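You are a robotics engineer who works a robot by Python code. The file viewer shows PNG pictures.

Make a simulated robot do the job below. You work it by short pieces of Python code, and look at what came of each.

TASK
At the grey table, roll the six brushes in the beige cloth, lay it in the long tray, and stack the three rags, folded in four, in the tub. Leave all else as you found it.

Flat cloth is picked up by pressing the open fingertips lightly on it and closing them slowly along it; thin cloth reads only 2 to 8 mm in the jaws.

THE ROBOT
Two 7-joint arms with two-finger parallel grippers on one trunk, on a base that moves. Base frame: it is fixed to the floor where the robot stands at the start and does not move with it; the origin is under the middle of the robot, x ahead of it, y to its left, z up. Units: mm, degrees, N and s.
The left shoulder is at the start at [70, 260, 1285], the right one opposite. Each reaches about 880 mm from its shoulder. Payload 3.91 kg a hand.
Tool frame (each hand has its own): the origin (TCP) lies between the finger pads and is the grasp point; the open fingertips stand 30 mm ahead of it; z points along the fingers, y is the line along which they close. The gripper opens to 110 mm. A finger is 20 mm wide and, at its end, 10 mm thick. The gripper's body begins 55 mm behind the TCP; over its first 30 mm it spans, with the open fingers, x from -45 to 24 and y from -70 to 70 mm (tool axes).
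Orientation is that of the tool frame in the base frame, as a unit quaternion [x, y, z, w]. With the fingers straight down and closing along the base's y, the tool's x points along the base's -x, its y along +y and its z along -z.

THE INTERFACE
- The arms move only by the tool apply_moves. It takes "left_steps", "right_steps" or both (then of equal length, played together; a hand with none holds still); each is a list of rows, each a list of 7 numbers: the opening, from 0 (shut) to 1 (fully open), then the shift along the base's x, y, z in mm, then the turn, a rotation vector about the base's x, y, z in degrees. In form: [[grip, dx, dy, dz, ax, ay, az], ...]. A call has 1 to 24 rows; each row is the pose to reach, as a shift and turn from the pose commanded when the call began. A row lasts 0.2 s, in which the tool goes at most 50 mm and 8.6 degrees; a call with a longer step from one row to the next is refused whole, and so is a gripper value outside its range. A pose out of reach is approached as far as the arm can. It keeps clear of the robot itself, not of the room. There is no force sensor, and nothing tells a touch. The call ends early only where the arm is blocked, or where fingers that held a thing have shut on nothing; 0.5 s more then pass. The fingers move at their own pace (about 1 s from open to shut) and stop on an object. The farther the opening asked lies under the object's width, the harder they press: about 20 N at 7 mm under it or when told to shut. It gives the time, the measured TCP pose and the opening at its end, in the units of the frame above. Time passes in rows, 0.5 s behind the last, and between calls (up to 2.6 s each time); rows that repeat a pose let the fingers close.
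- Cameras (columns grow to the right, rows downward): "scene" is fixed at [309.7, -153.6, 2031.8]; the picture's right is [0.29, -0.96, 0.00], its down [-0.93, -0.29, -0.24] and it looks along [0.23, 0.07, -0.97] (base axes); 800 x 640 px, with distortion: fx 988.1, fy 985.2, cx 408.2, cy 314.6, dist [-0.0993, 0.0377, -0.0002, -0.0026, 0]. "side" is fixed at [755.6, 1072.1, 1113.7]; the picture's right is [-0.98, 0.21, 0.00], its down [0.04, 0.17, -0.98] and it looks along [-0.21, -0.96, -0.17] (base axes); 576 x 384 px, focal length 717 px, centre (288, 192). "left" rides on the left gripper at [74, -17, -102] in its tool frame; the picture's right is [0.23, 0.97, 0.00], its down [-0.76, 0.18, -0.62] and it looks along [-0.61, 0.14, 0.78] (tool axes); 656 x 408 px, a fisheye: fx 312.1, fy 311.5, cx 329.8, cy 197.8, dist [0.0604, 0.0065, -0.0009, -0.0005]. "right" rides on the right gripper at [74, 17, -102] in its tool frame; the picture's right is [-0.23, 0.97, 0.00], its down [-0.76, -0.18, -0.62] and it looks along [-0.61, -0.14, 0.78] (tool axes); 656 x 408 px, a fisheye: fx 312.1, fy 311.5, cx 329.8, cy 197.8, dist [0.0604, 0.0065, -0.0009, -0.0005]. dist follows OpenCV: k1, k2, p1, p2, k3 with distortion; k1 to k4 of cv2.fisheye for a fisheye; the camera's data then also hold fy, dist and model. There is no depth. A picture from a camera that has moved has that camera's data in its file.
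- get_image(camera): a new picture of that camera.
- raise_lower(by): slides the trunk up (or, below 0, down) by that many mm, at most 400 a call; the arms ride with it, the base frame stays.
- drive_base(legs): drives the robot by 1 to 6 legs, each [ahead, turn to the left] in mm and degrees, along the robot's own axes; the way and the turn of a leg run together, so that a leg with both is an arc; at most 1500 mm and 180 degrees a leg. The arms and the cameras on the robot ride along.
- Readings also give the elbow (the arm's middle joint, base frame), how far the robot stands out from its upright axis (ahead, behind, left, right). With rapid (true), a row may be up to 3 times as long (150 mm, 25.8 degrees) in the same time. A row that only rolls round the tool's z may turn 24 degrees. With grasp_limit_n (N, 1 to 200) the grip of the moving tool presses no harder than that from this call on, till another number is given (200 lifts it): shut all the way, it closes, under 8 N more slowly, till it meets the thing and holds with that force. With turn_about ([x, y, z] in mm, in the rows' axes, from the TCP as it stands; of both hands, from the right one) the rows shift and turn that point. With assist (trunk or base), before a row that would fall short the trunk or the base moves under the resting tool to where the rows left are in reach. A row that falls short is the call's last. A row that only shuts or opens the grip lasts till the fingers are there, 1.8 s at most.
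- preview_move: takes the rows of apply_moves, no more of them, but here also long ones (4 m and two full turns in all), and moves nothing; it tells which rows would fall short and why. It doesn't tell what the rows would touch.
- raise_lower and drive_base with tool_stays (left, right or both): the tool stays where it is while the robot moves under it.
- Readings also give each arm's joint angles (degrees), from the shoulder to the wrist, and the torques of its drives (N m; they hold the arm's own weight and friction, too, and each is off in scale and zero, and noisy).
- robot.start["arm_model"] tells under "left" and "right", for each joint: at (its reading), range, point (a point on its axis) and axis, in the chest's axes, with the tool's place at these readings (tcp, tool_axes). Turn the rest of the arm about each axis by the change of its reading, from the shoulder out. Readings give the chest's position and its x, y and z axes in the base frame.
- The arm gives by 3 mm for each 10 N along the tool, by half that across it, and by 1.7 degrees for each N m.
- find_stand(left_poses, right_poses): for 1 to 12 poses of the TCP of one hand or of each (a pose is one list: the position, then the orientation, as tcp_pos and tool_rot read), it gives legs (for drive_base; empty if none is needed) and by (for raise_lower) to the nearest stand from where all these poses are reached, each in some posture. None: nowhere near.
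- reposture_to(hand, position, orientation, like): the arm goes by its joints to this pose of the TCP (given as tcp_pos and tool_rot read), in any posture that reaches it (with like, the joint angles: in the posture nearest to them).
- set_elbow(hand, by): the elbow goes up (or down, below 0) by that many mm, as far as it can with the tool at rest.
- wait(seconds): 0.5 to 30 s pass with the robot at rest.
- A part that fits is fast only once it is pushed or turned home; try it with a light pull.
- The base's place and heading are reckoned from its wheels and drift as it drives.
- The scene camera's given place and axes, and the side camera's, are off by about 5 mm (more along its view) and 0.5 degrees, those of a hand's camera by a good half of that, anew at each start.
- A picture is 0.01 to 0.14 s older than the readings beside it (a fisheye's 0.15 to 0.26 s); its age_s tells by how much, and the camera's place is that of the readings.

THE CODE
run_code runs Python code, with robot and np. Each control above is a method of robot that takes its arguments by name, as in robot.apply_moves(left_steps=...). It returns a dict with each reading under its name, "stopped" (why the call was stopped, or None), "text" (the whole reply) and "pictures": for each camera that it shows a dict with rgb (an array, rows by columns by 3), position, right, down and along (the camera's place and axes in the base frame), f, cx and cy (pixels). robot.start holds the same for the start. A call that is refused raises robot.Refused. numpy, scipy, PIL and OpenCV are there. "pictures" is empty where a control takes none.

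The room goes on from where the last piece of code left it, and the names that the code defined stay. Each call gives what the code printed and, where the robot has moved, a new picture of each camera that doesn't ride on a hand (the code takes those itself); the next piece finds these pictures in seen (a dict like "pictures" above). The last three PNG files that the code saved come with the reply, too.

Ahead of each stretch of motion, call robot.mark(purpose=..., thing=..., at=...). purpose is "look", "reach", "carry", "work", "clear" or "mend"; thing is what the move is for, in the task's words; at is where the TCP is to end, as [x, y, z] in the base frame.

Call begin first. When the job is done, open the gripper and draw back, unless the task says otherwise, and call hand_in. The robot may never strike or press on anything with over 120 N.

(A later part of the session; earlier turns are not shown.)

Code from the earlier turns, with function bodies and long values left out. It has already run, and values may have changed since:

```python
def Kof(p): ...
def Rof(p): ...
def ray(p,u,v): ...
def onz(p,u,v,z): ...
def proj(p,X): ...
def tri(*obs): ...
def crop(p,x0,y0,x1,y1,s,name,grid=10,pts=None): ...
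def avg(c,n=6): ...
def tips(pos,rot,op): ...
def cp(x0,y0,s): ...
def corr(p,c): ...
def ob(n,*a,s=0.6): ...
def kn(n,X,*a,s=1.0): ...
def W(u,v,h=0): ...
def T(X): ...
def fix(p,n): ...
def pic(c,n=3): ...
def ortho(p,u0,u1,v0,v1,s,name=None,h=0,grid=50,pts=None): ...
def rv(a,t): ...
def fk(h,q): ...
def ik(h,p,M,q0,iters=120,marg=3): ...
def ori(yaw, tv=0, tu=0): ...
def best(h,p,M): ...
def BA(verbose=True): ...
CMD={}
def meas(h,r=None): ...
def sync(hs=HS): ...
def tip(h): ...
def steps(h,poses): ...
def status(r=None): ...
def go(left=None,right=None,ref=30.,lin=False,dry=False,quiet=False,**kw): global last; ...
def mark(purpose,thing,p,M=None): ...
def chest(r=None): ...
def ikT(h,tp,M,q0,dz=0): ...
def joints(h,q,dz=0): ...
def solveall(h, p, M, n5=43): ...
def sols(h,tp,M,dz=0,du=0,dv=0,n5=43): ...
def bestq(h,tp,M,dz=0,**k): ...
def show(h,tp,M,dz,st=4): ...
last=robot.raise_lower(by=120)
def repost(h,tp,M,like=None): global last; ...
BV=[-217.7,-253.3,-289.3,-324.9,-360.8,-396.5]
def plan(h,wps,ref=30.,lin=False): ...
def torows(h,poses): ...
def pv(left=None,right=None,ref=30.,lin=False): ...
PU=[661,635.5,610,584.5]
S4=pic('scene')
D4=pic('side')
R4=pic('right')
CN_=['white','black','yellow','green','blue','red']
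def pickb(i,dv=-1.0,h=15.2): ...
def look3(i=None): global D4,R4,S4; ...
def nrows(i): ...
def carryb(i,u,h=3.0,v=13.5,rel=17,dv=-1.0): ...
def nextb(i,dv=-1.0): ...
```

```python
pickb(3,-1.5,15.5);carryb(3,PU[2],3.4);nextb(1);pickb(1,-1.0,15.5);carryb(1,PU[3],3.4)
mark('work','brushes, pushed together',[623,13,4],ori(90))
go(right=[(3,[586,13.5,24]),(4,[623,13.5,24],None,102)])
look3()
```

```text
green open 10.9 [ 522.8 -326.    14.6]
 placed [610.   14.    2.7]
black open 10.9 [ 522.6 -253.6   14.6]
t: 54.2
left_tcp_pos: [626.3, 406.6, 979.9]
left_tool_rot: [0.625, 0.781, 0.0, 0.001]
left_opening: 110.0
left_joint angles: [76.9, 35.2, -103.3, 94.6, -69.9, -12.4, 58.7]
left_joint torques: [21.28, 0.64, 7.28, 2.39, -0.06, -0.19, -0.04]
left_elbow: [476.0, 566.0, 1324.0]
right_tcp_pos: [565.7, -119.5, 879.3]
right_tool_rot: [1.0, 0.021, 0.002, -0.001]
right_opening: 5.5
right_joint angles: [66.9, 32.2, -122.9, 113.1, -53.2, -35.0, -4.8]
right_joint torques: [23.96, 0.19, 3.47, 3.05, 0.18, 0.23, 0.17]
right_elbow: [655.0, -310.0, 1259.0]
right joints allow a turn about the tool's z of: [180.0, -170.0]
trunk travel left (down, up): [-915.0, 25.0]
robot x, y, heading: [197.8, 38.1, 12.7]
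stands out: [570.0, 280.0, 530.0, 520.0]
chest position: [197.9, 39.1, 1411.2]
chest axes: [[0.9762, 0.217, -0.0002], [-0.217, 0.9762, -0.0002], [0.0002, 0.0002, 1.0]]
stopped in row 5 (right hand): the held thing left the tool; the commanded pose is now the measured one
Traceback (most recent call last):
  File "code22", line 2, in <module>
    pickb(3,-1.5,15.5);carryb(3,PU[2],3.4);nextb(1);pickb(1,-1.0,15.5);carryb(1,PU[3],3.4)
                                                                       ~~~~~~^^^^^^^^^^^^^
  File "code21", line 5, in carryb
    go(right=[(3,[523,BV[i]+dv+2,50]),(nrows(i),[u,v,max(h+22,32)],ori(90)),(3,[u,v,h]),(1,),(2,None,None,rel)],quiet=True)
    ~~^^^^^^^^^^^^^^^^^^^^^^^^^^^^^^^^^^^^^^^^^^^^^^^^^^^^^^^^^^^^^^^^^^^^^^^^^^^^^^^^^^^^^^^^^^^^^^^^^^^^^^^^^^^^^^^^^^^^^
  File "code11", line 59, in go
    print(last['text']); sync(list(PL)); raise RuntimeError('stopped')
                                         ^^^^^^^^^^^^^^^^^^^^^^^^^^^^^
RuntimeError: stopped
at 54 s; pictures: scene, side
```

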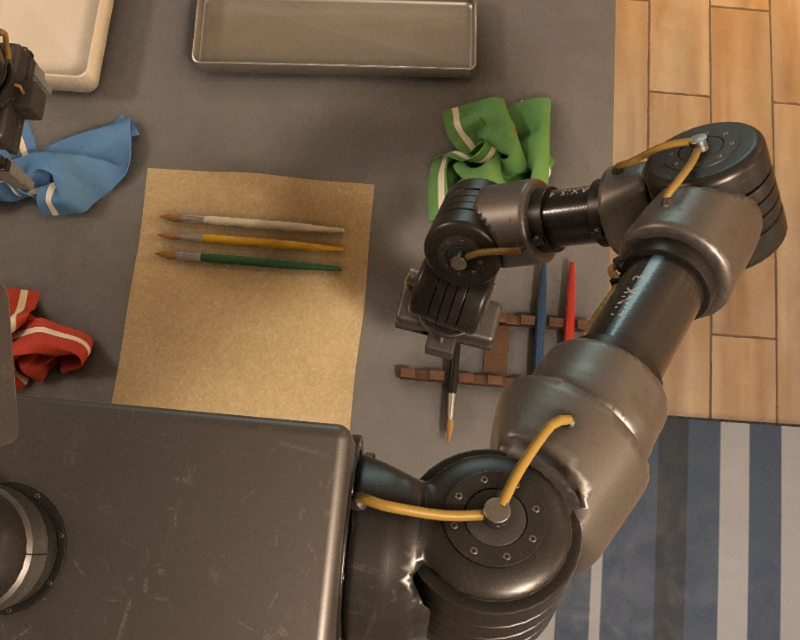

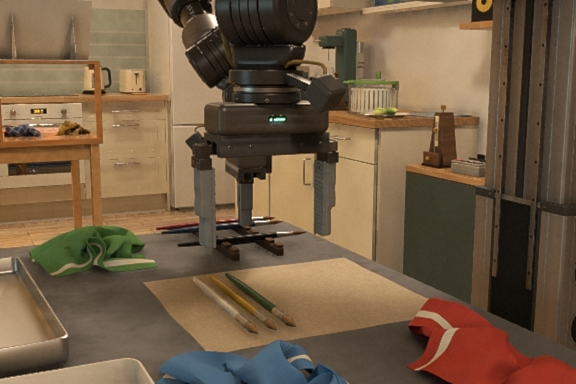

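```python
status()
R4=pic('right');D4=pic('side');S4=pic('scene')
crop(R4,0,0,656,300,2,'b.png',grid=20,pts=proj(R4,[W(u,v,20.5) for v in BV for u in (461,522,570)]))
crop(D4,140,180,340,280,8,'c.png')
ortho(S4,380,700,-450,-150,3,'a.png',h=20)
```

```text
left tip [700.  260.1 149.9] err [-0.   0.1 -0.1] rot err 0.1 open 110.0 q [  77.   35. -103.   95.  -70.  -12.   59.] elbow [588. 449. 524.]
right tip [ 526.1 -240.    49.3] err [0. 0. 0.] rot err 0.0 open 5.5 q [  67.   32. -123.  113.  -53.  -35.   -5.] elbow [ 572. -445.  459.]
t 54.2 chest z 1411.2 stopped stopped in row 5 (right hand): the held thing left the tool; the commanded pose is now the measured one
at 54 s; pictures: b.png, c.png, a.png
```

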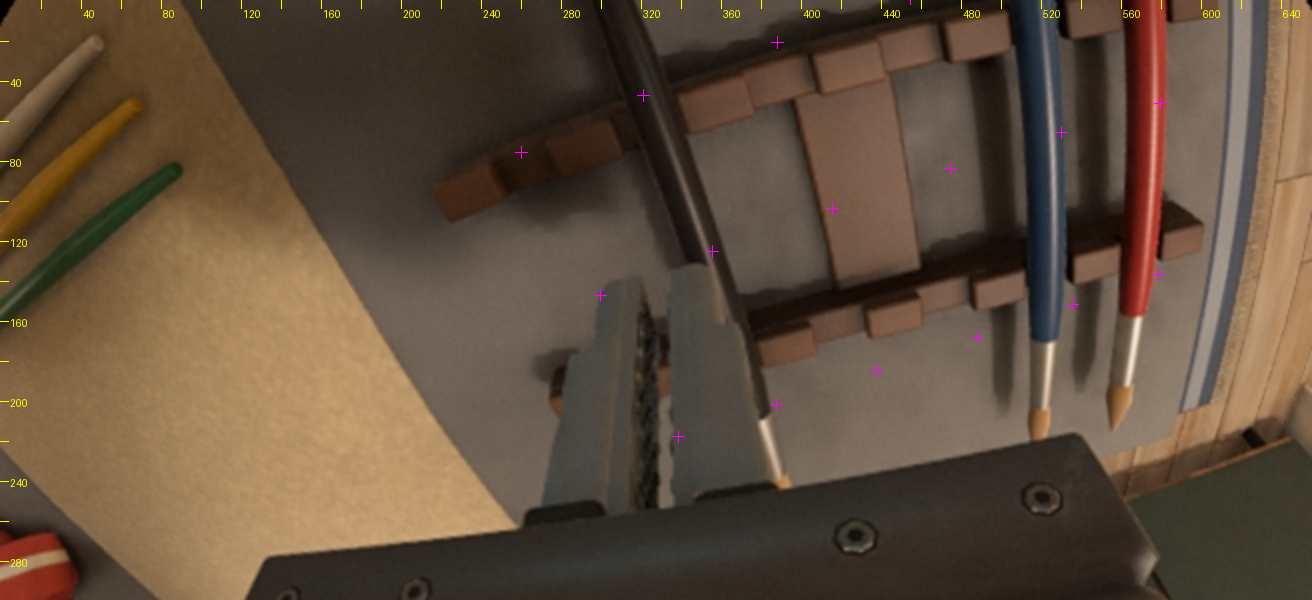

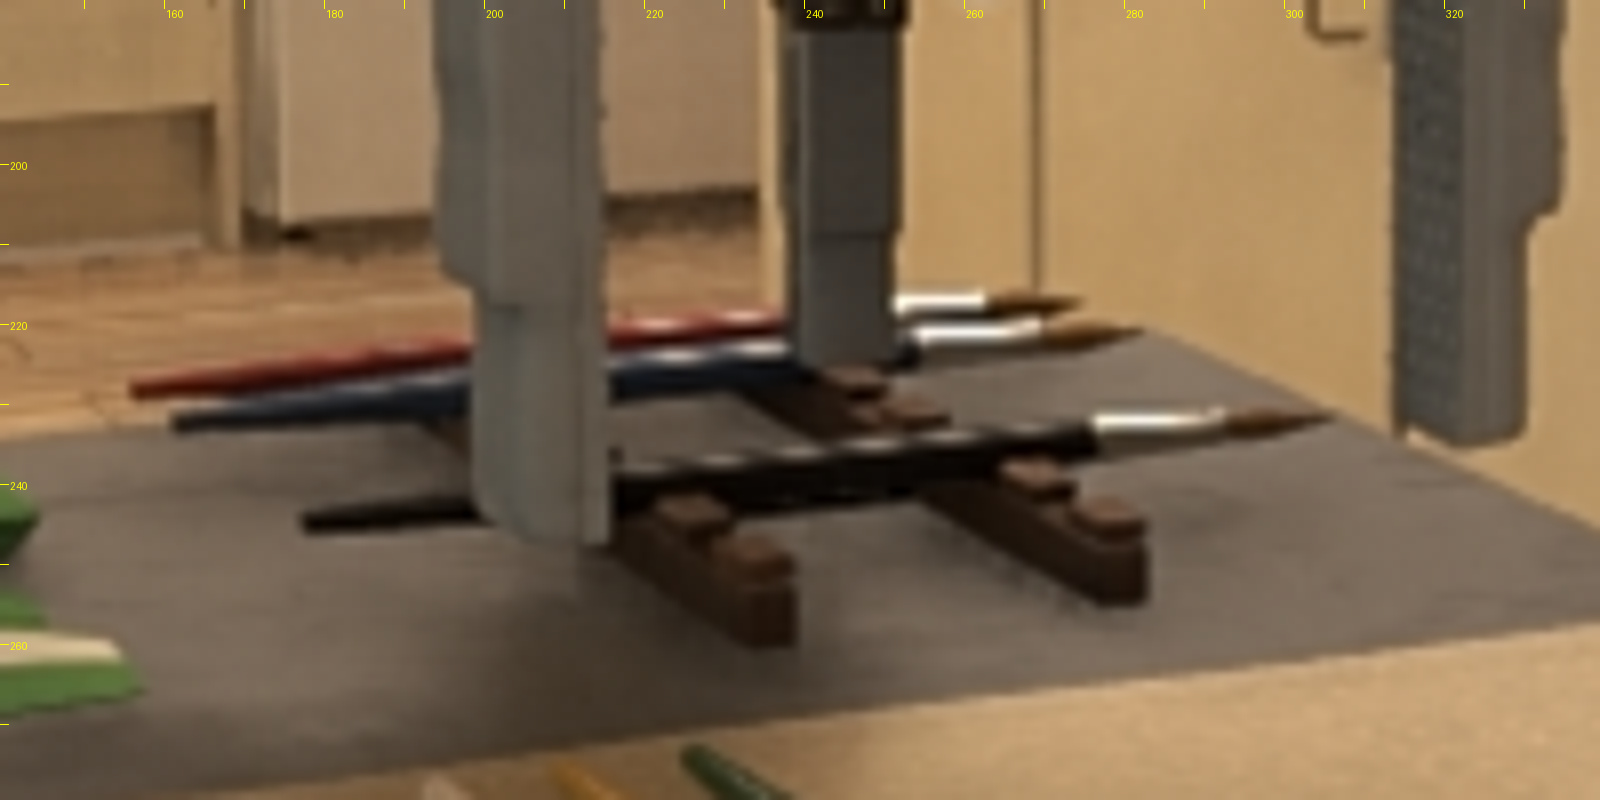

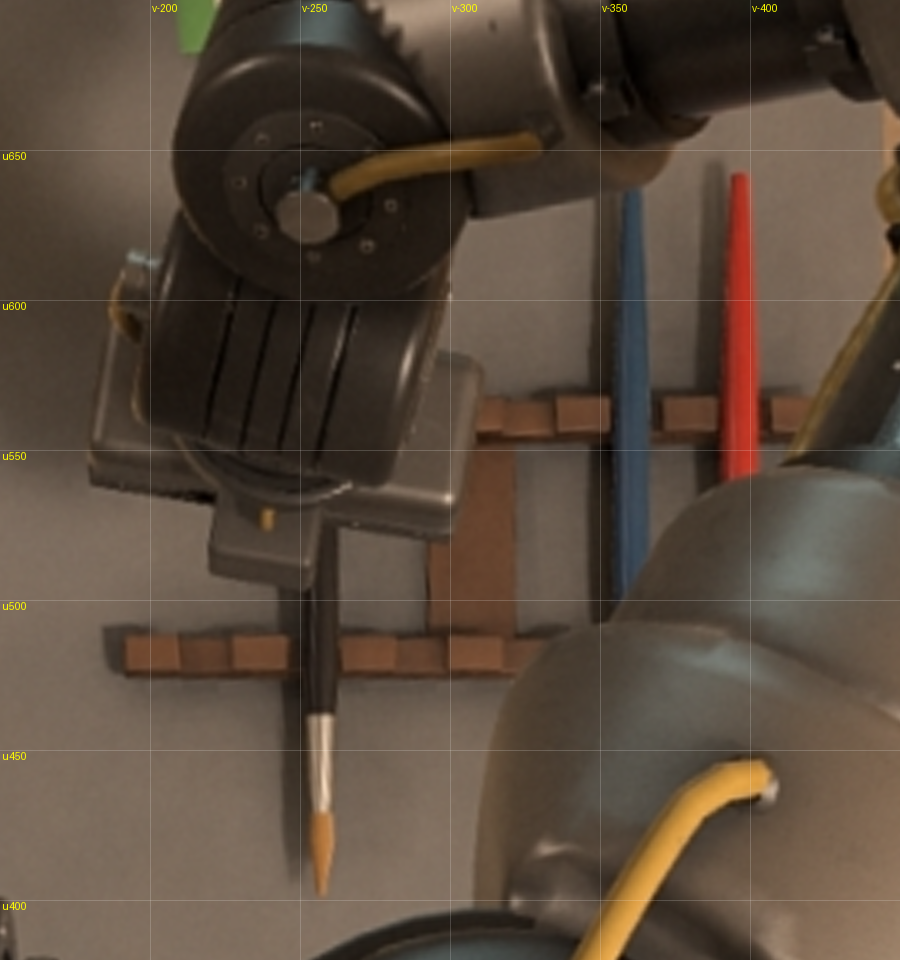

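```python
CMD['right']['g']=5.5
mark('mend','black brush',[522,-256.5,13],ori(180))
go(right=[(3,[522.5,-256.5,40],ori(180),28),(1,)])
R4=pic('right');crop(R4,0,0,656,300,2,'b.png',grid=20,pts=proj(R4,[W(u,v,20.5) for v in BV+[-256.5] for u in (461,522,570)]))
```

```text
left tip [700.  260.1 149.9] err [-0.   0.1 -0.1] rot err 0.1 open 110.0 q [  77.   35. -103.   95.  -70.  -12.   59.] elbow [588. 449. 524.]
right tip [ 522.8 -256.6   39.9] err [ 0.3 -0.1 -0.1] rot err 0.3 open 28.5 q [  66.   34. -125.  112.  -50.  -35.  -19.] elbow [ 564. -458.  458.]
t 55.1 chest z 1411.2 stopped None
at 55 s; pictures: scene, side, b.png
```

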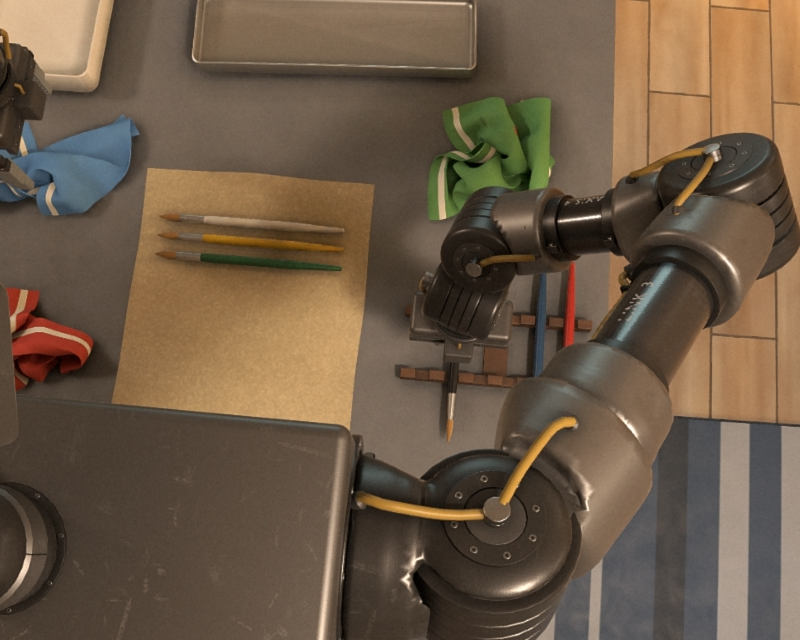

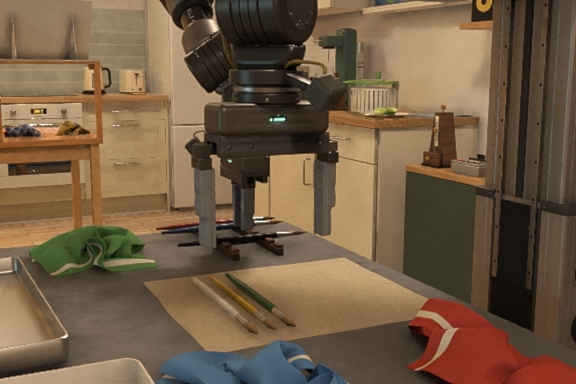

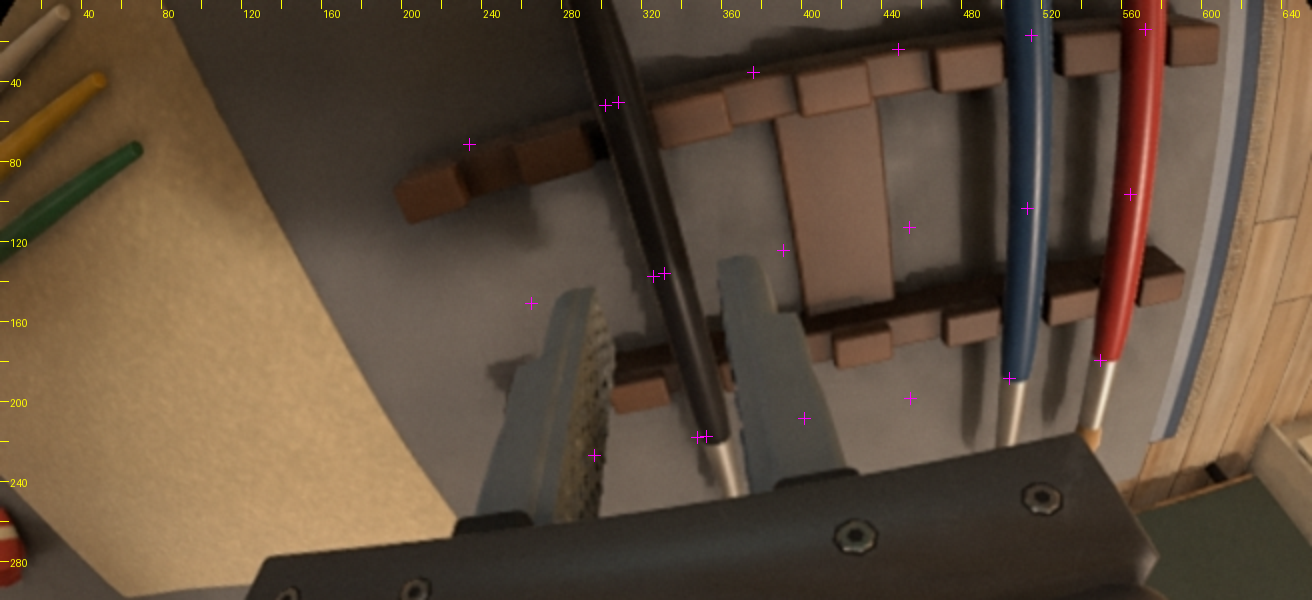

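```python
pickb(1,-4.2,12.8);carryb(1,PU[3],3.0,dv=-4.2)
mark('work','brushes, pushed together',[623,13,4],ori(90))
go(right=[(3,[586,13.5,24]),(4,[623,13.5,24],None,102)])
look3()
```

```text
black open 10.9 [ 522.7 -257.3   13.2]
 placed [584.1  13.5   3.3]
left tip [700.1 260.2 149.8] err [ 0.1  0.2 -0.2] rot err 0.1 open 110.0 q [  77.   35. -103.   95.  -70.  -12.   59.] elbow [588. 449. 524.]
right tip [623.2  13.4  24.1] err [ 0.2 -0.1  0.1] rot err 0.2 open 102.2 q [  59.   -5. -104.   66.  -67.  -24.   70.] elbow [ 587. -202.  404.]
t 64.3 chest z 1410.3 stopped None
at 64 s; pictures: scene, side, a.png, c.png, b.png
```

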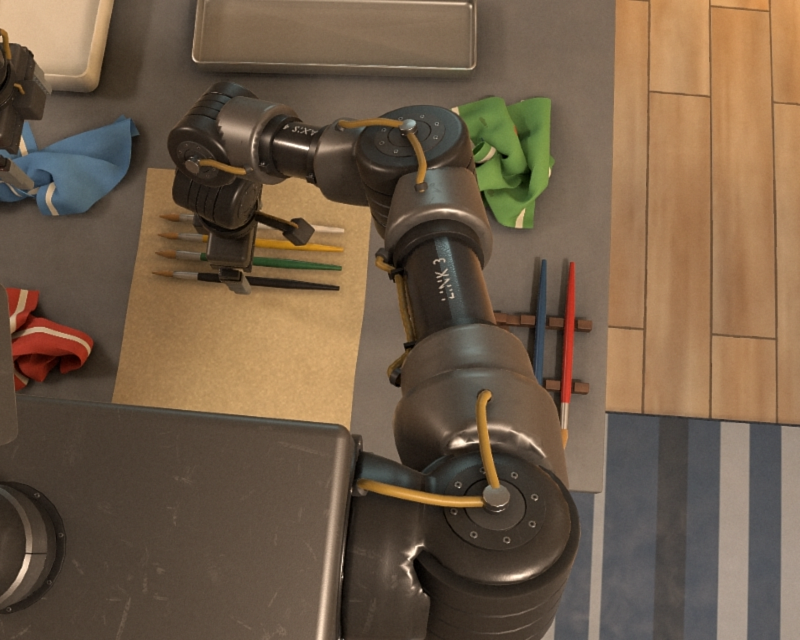

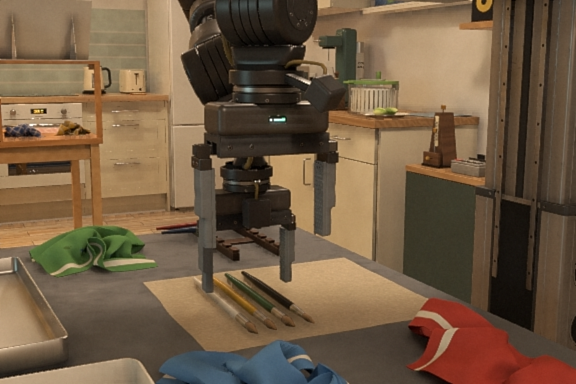

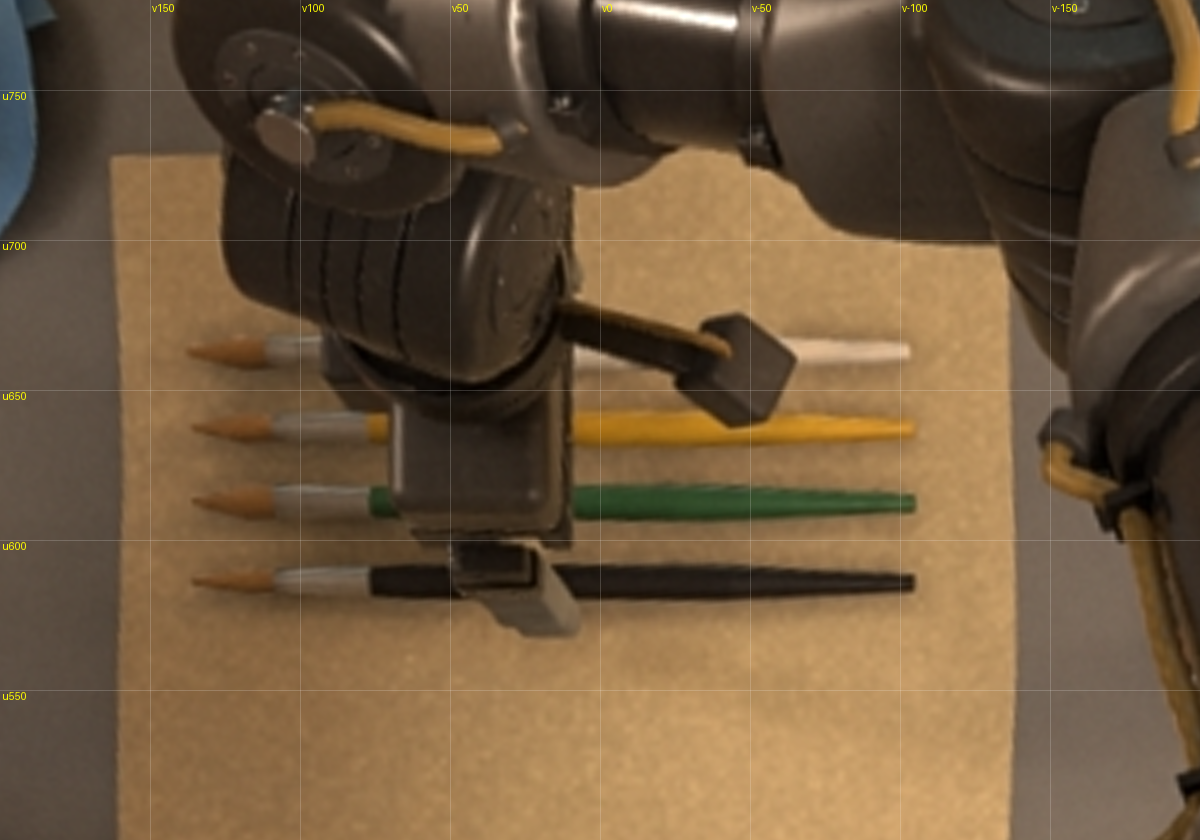

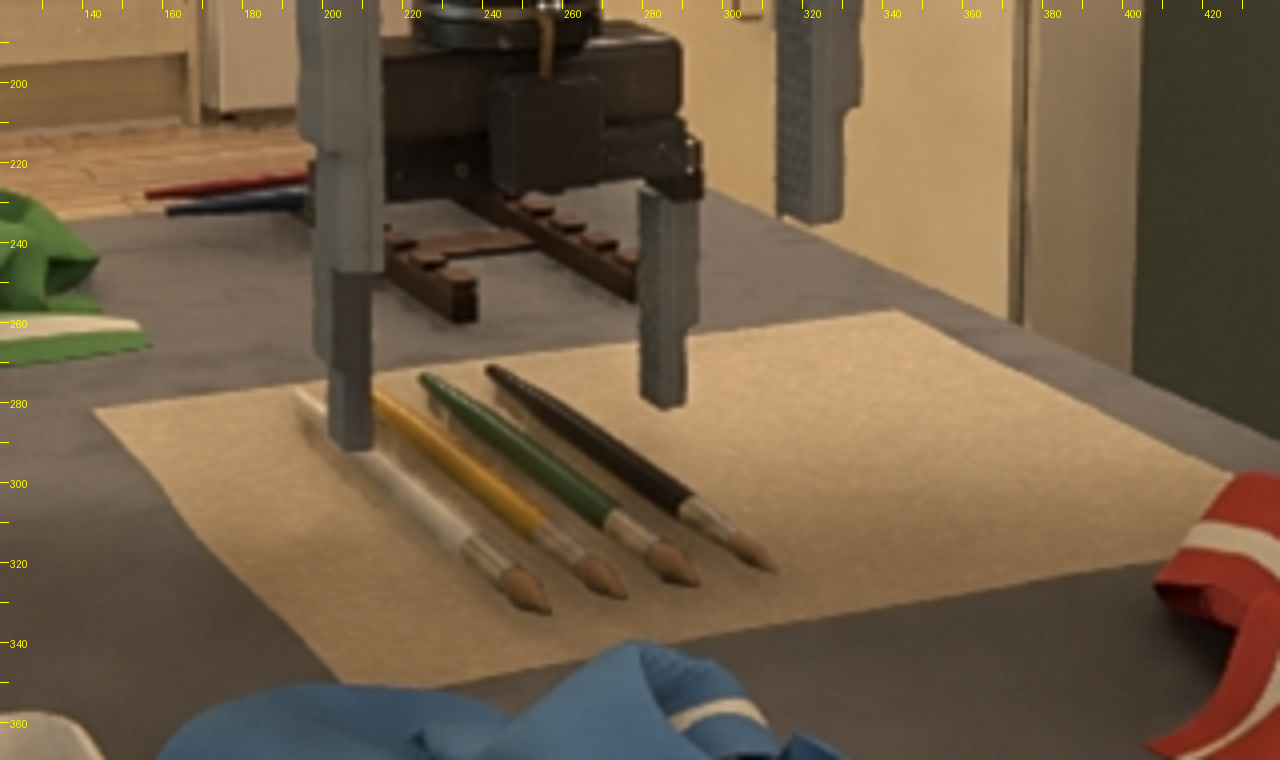

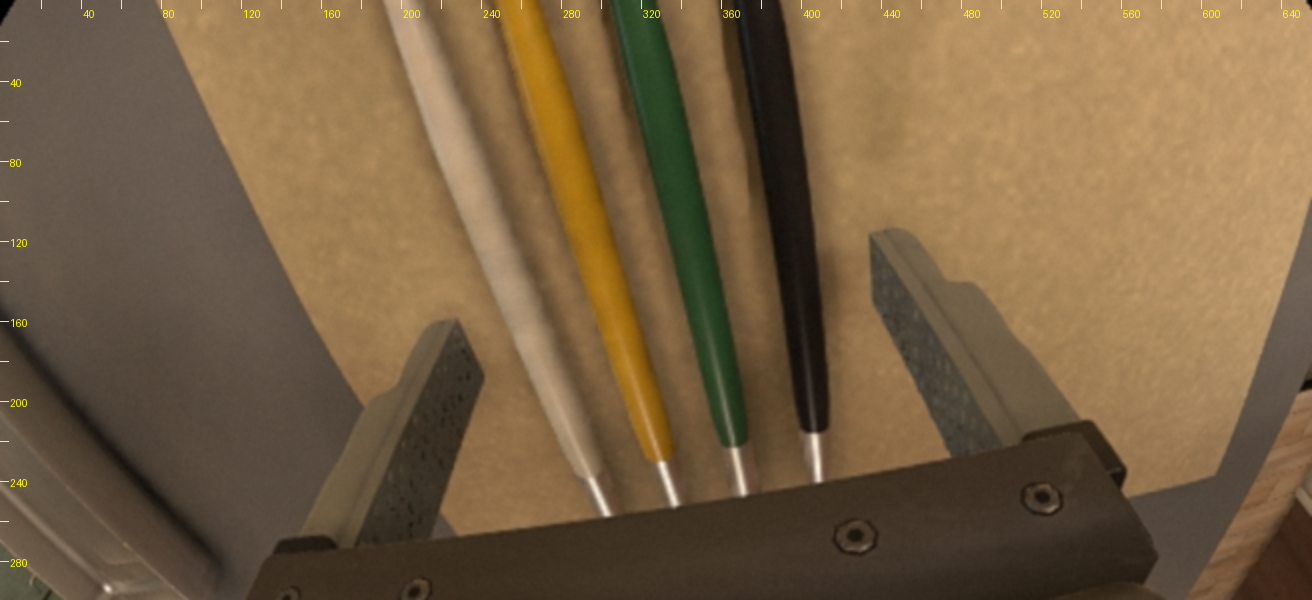

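```python
go(right=[(3,[623,19,3.5]),(1,None,None,94),(8,None,None,45.5),(1,)])
look3()
```

```text
left tip [700.  260.1 149.9] err [-0.   0.1 -0.1] rot err 0.1 open 110.0 q [  77.   35. -103.   95.  -70.  -12.   59.] elbow [588. 449. 524.]
right tip [622.6  18.4   3.8] err [-0.4 -0.6  0.3] rot err 0.1 open 46.0 q [  57.   -7. -105.   61.  -64.  -23.   66.] elbow [ 578. -191.  394.]
t 69.0 chest z 1410.4 stopped None
at 69 s; pictures: scene, side, a.png, c.png, b.png
```

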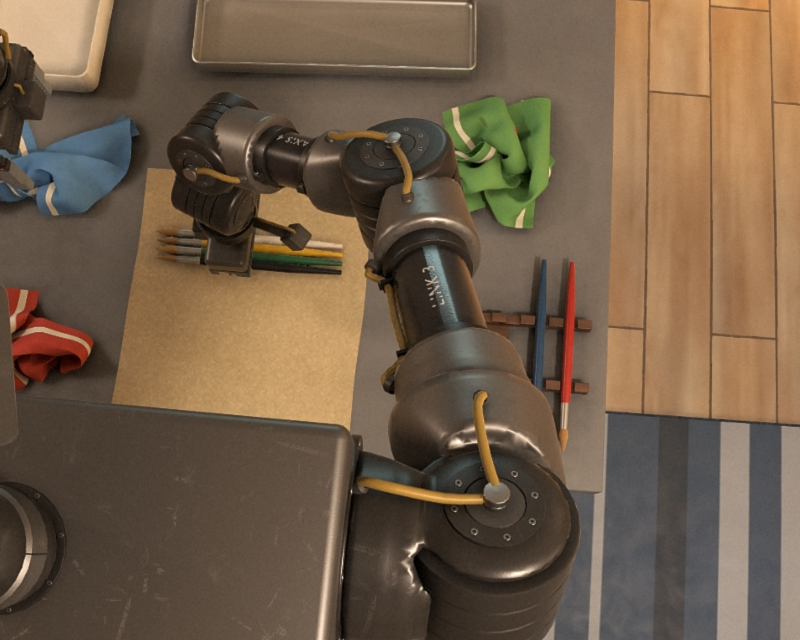

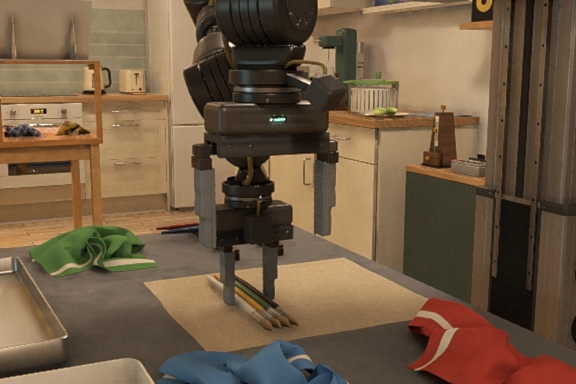

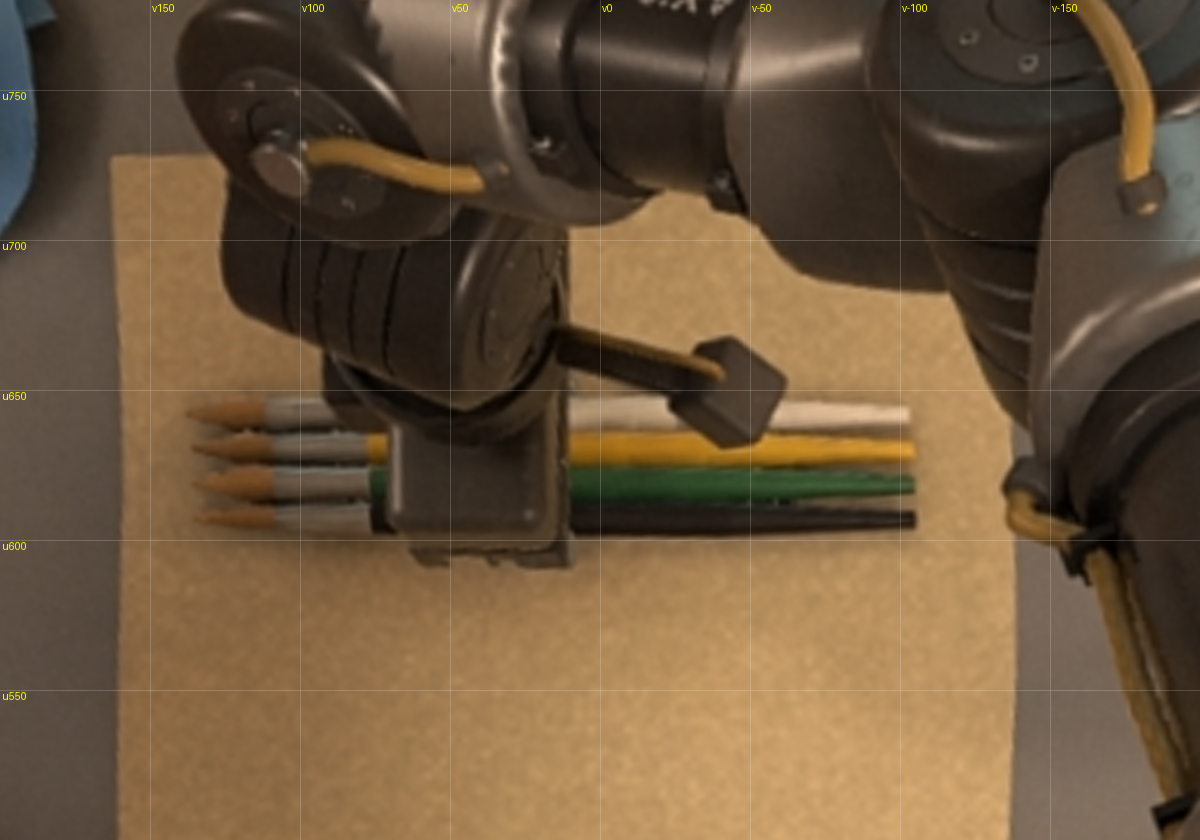

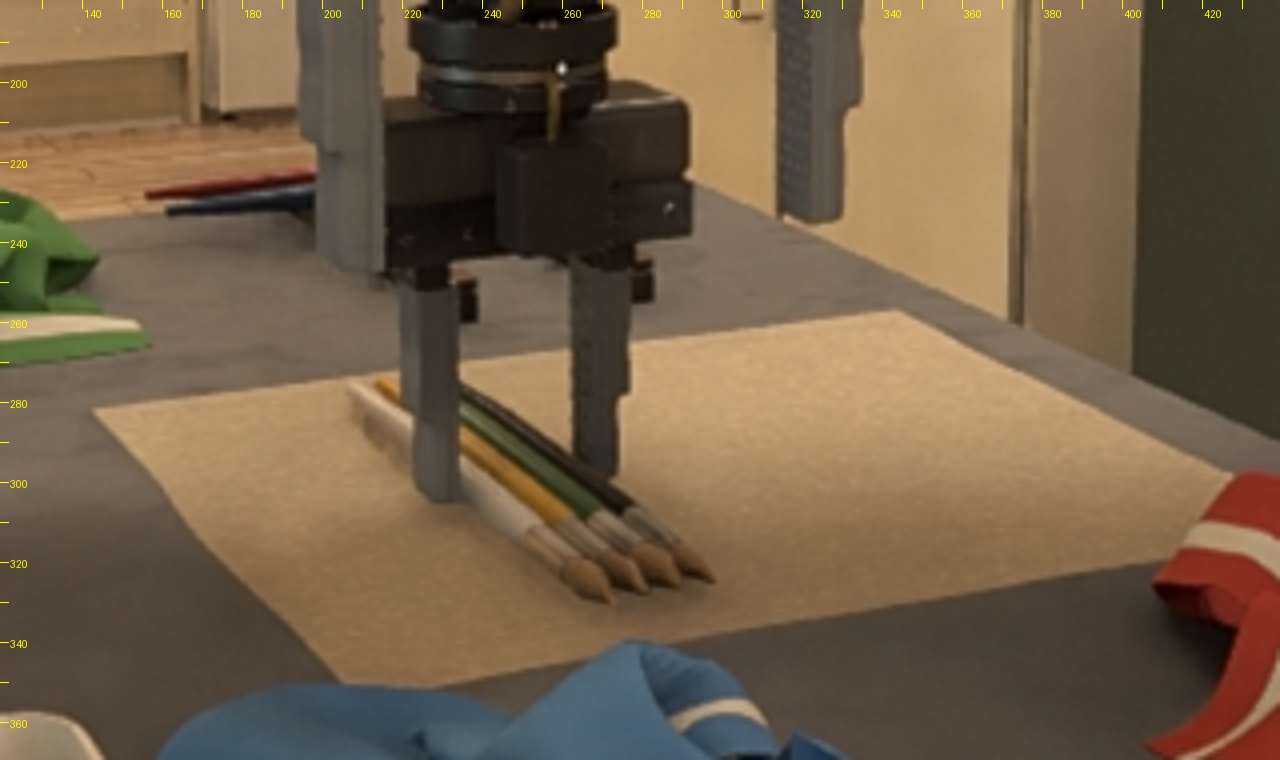

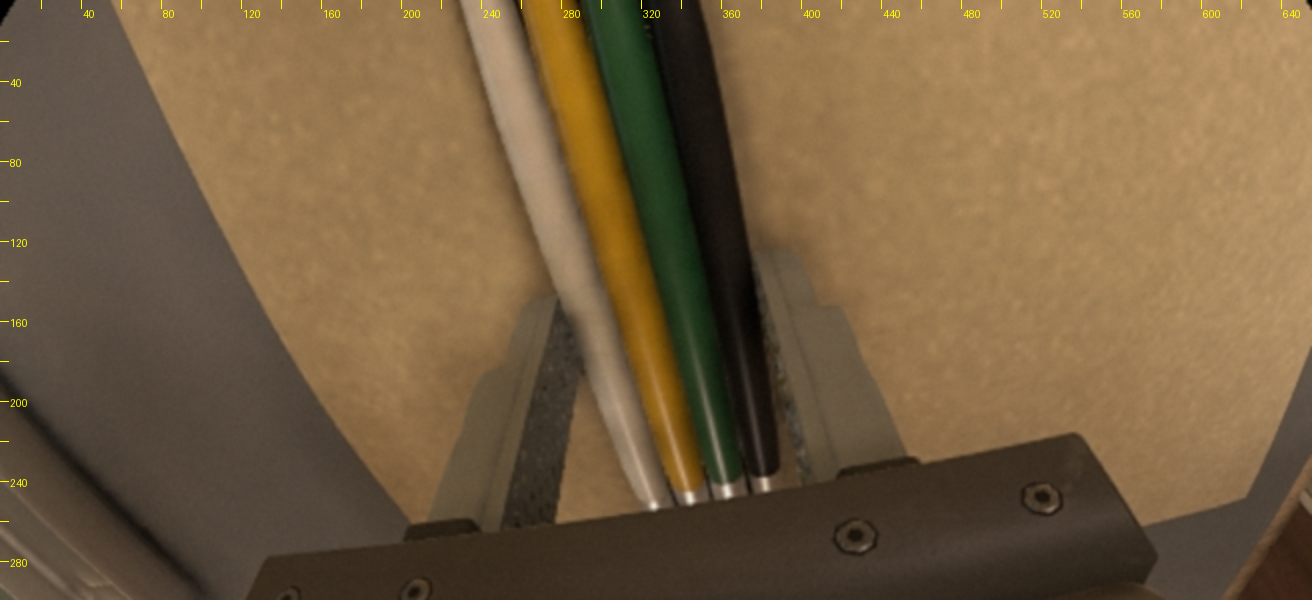

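```python
go(right=[(2,None,None,53)],quiet=True)
nextb(4,-1.5);pickb(4,-1.5,14.2);carryb(4,634.3,14.6,rel=15.5,dv=-1.5);nextb(5,-1.5);look3()
```

```text
blue open 10.9 [ 522.1 -362.4   14.2]
 placed [634.3  14.   14.3]
at 87 s; pictures: scene, side, a.png, c.png, b.png
```

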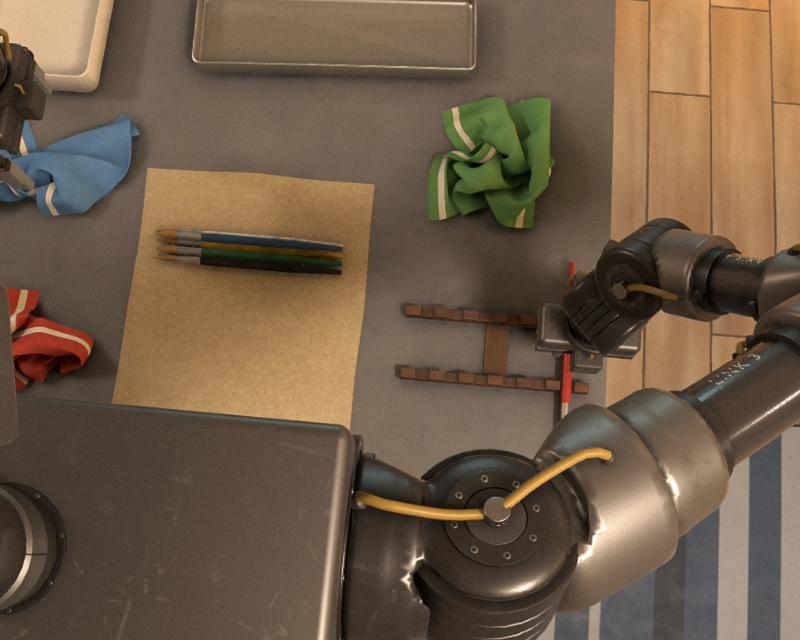

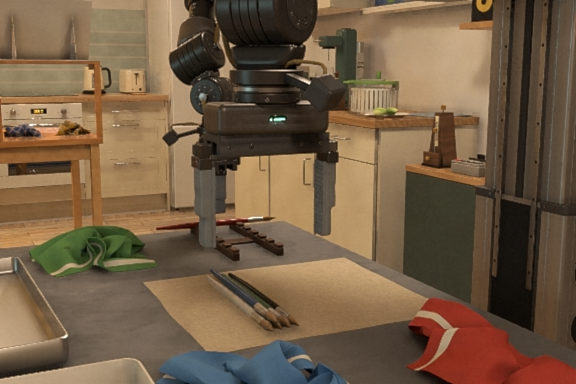

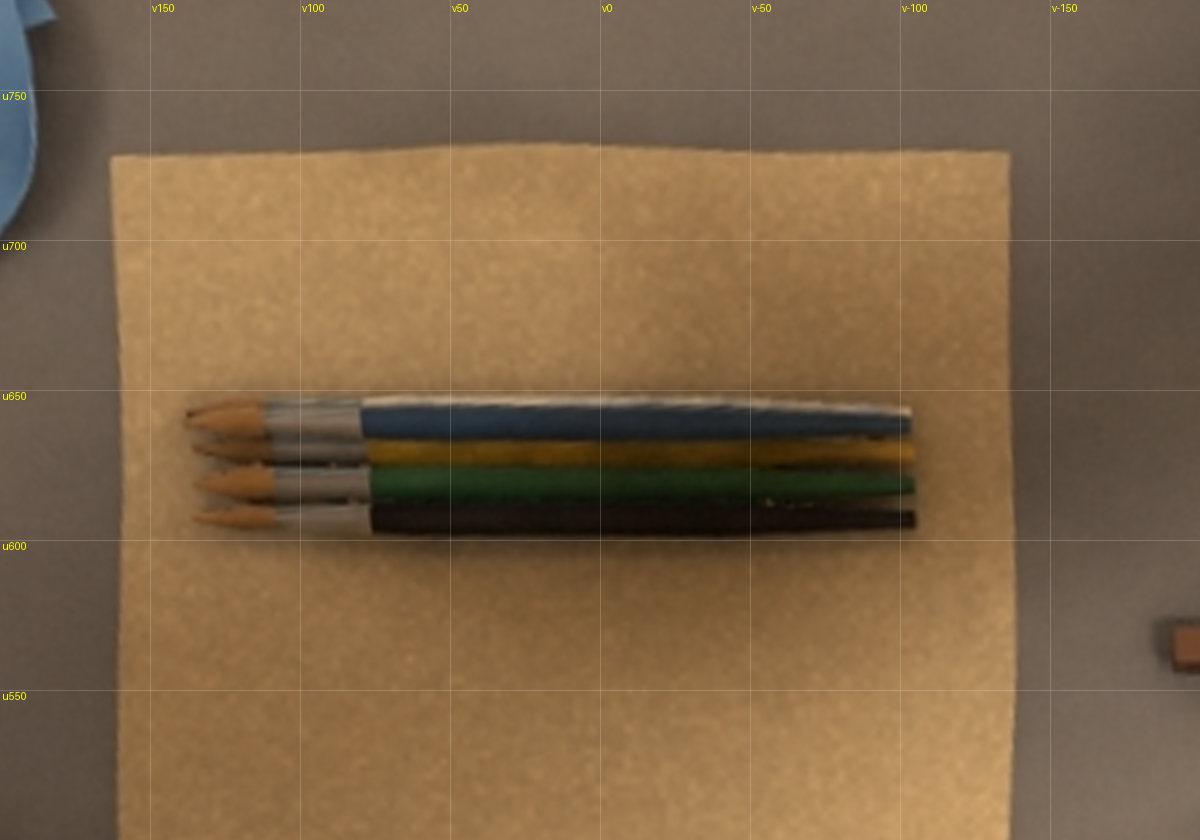

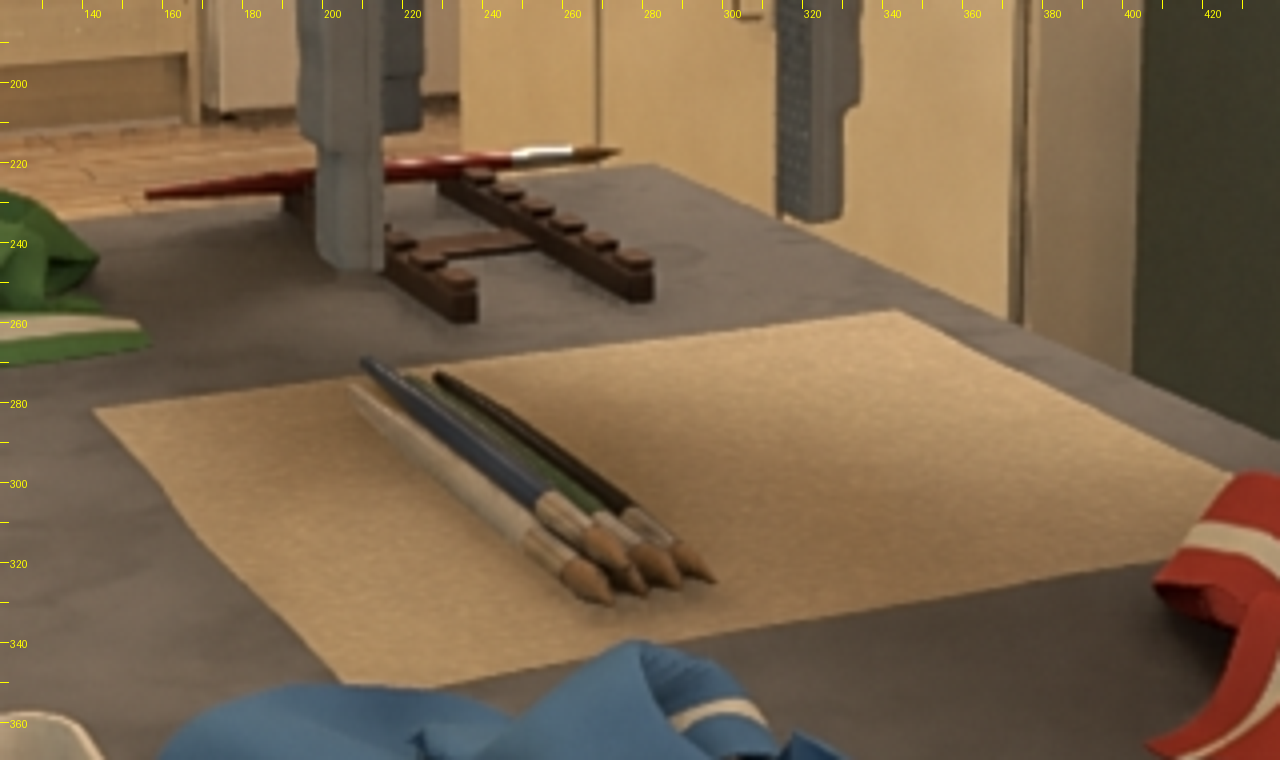

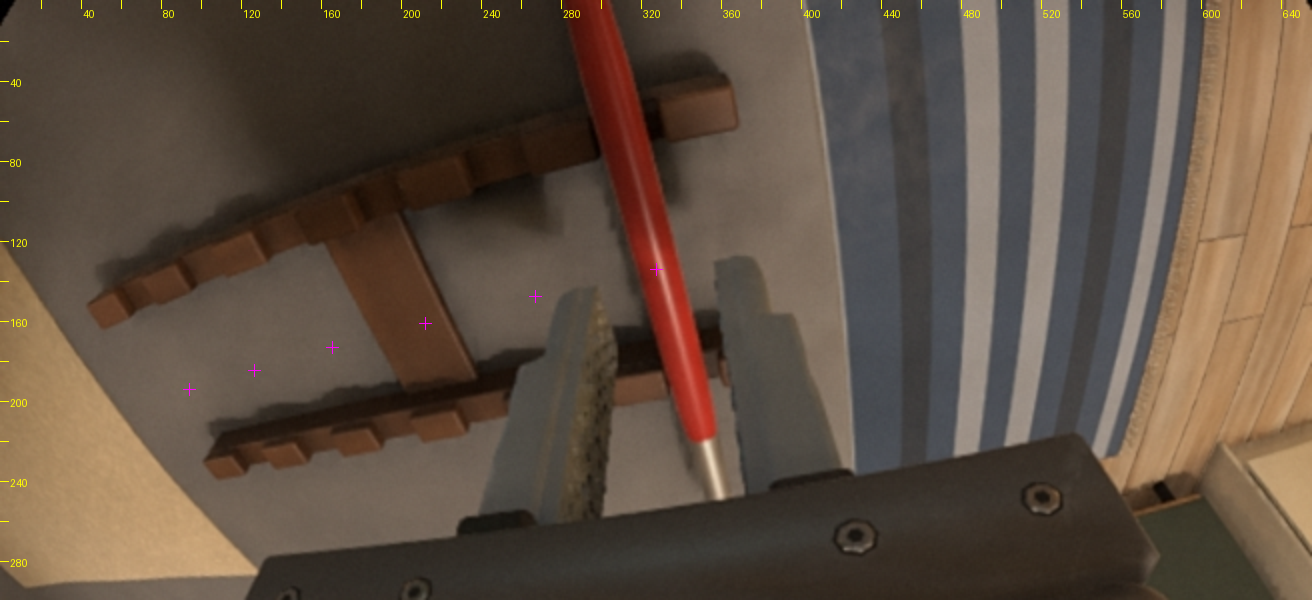

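```python
pickb(5,-0.7,14.2);carryb(5,610.6,14.8,rel=15,dv=-0.7)
look3()
wl=[(4,[705,215,110],None,80),(8,[712,95,30],ori(-90),44)]
wr=[(4,[611,12,48],None,15),(8,[712,-65,30],ori(90),44)]
pv(left=wl+[(3,[712,95,0]),(5,[690,95,50]),(5,[600,95,30]),(3,[600,95,10],ori(-90,-25)),(6,[600,95,15],ori(-90,20)),(6,[600,95,20],ori(-90,50))],
   right=wr+[(3,[712,-65,0]),(5,[690,-65,50]),(5,[600,-65,30]),(3,[600,-65,10],ori(90,-25)),(6,[600,-65,15],ori(90,20)),(6,[600,-65,20],ori(90,50))])
```

```text
red open 10.9 [ 521.5 -397.6   14.3]
 placed [610.6  13.7  14.8]
left 40 rows; max step 25.4 mm 8.3 deg
right 40 rows; max step 25.4 mm 8.3 deg
every row is in reach
at 97 s; pictures: scene, side, a.png, c.png, b.png
```

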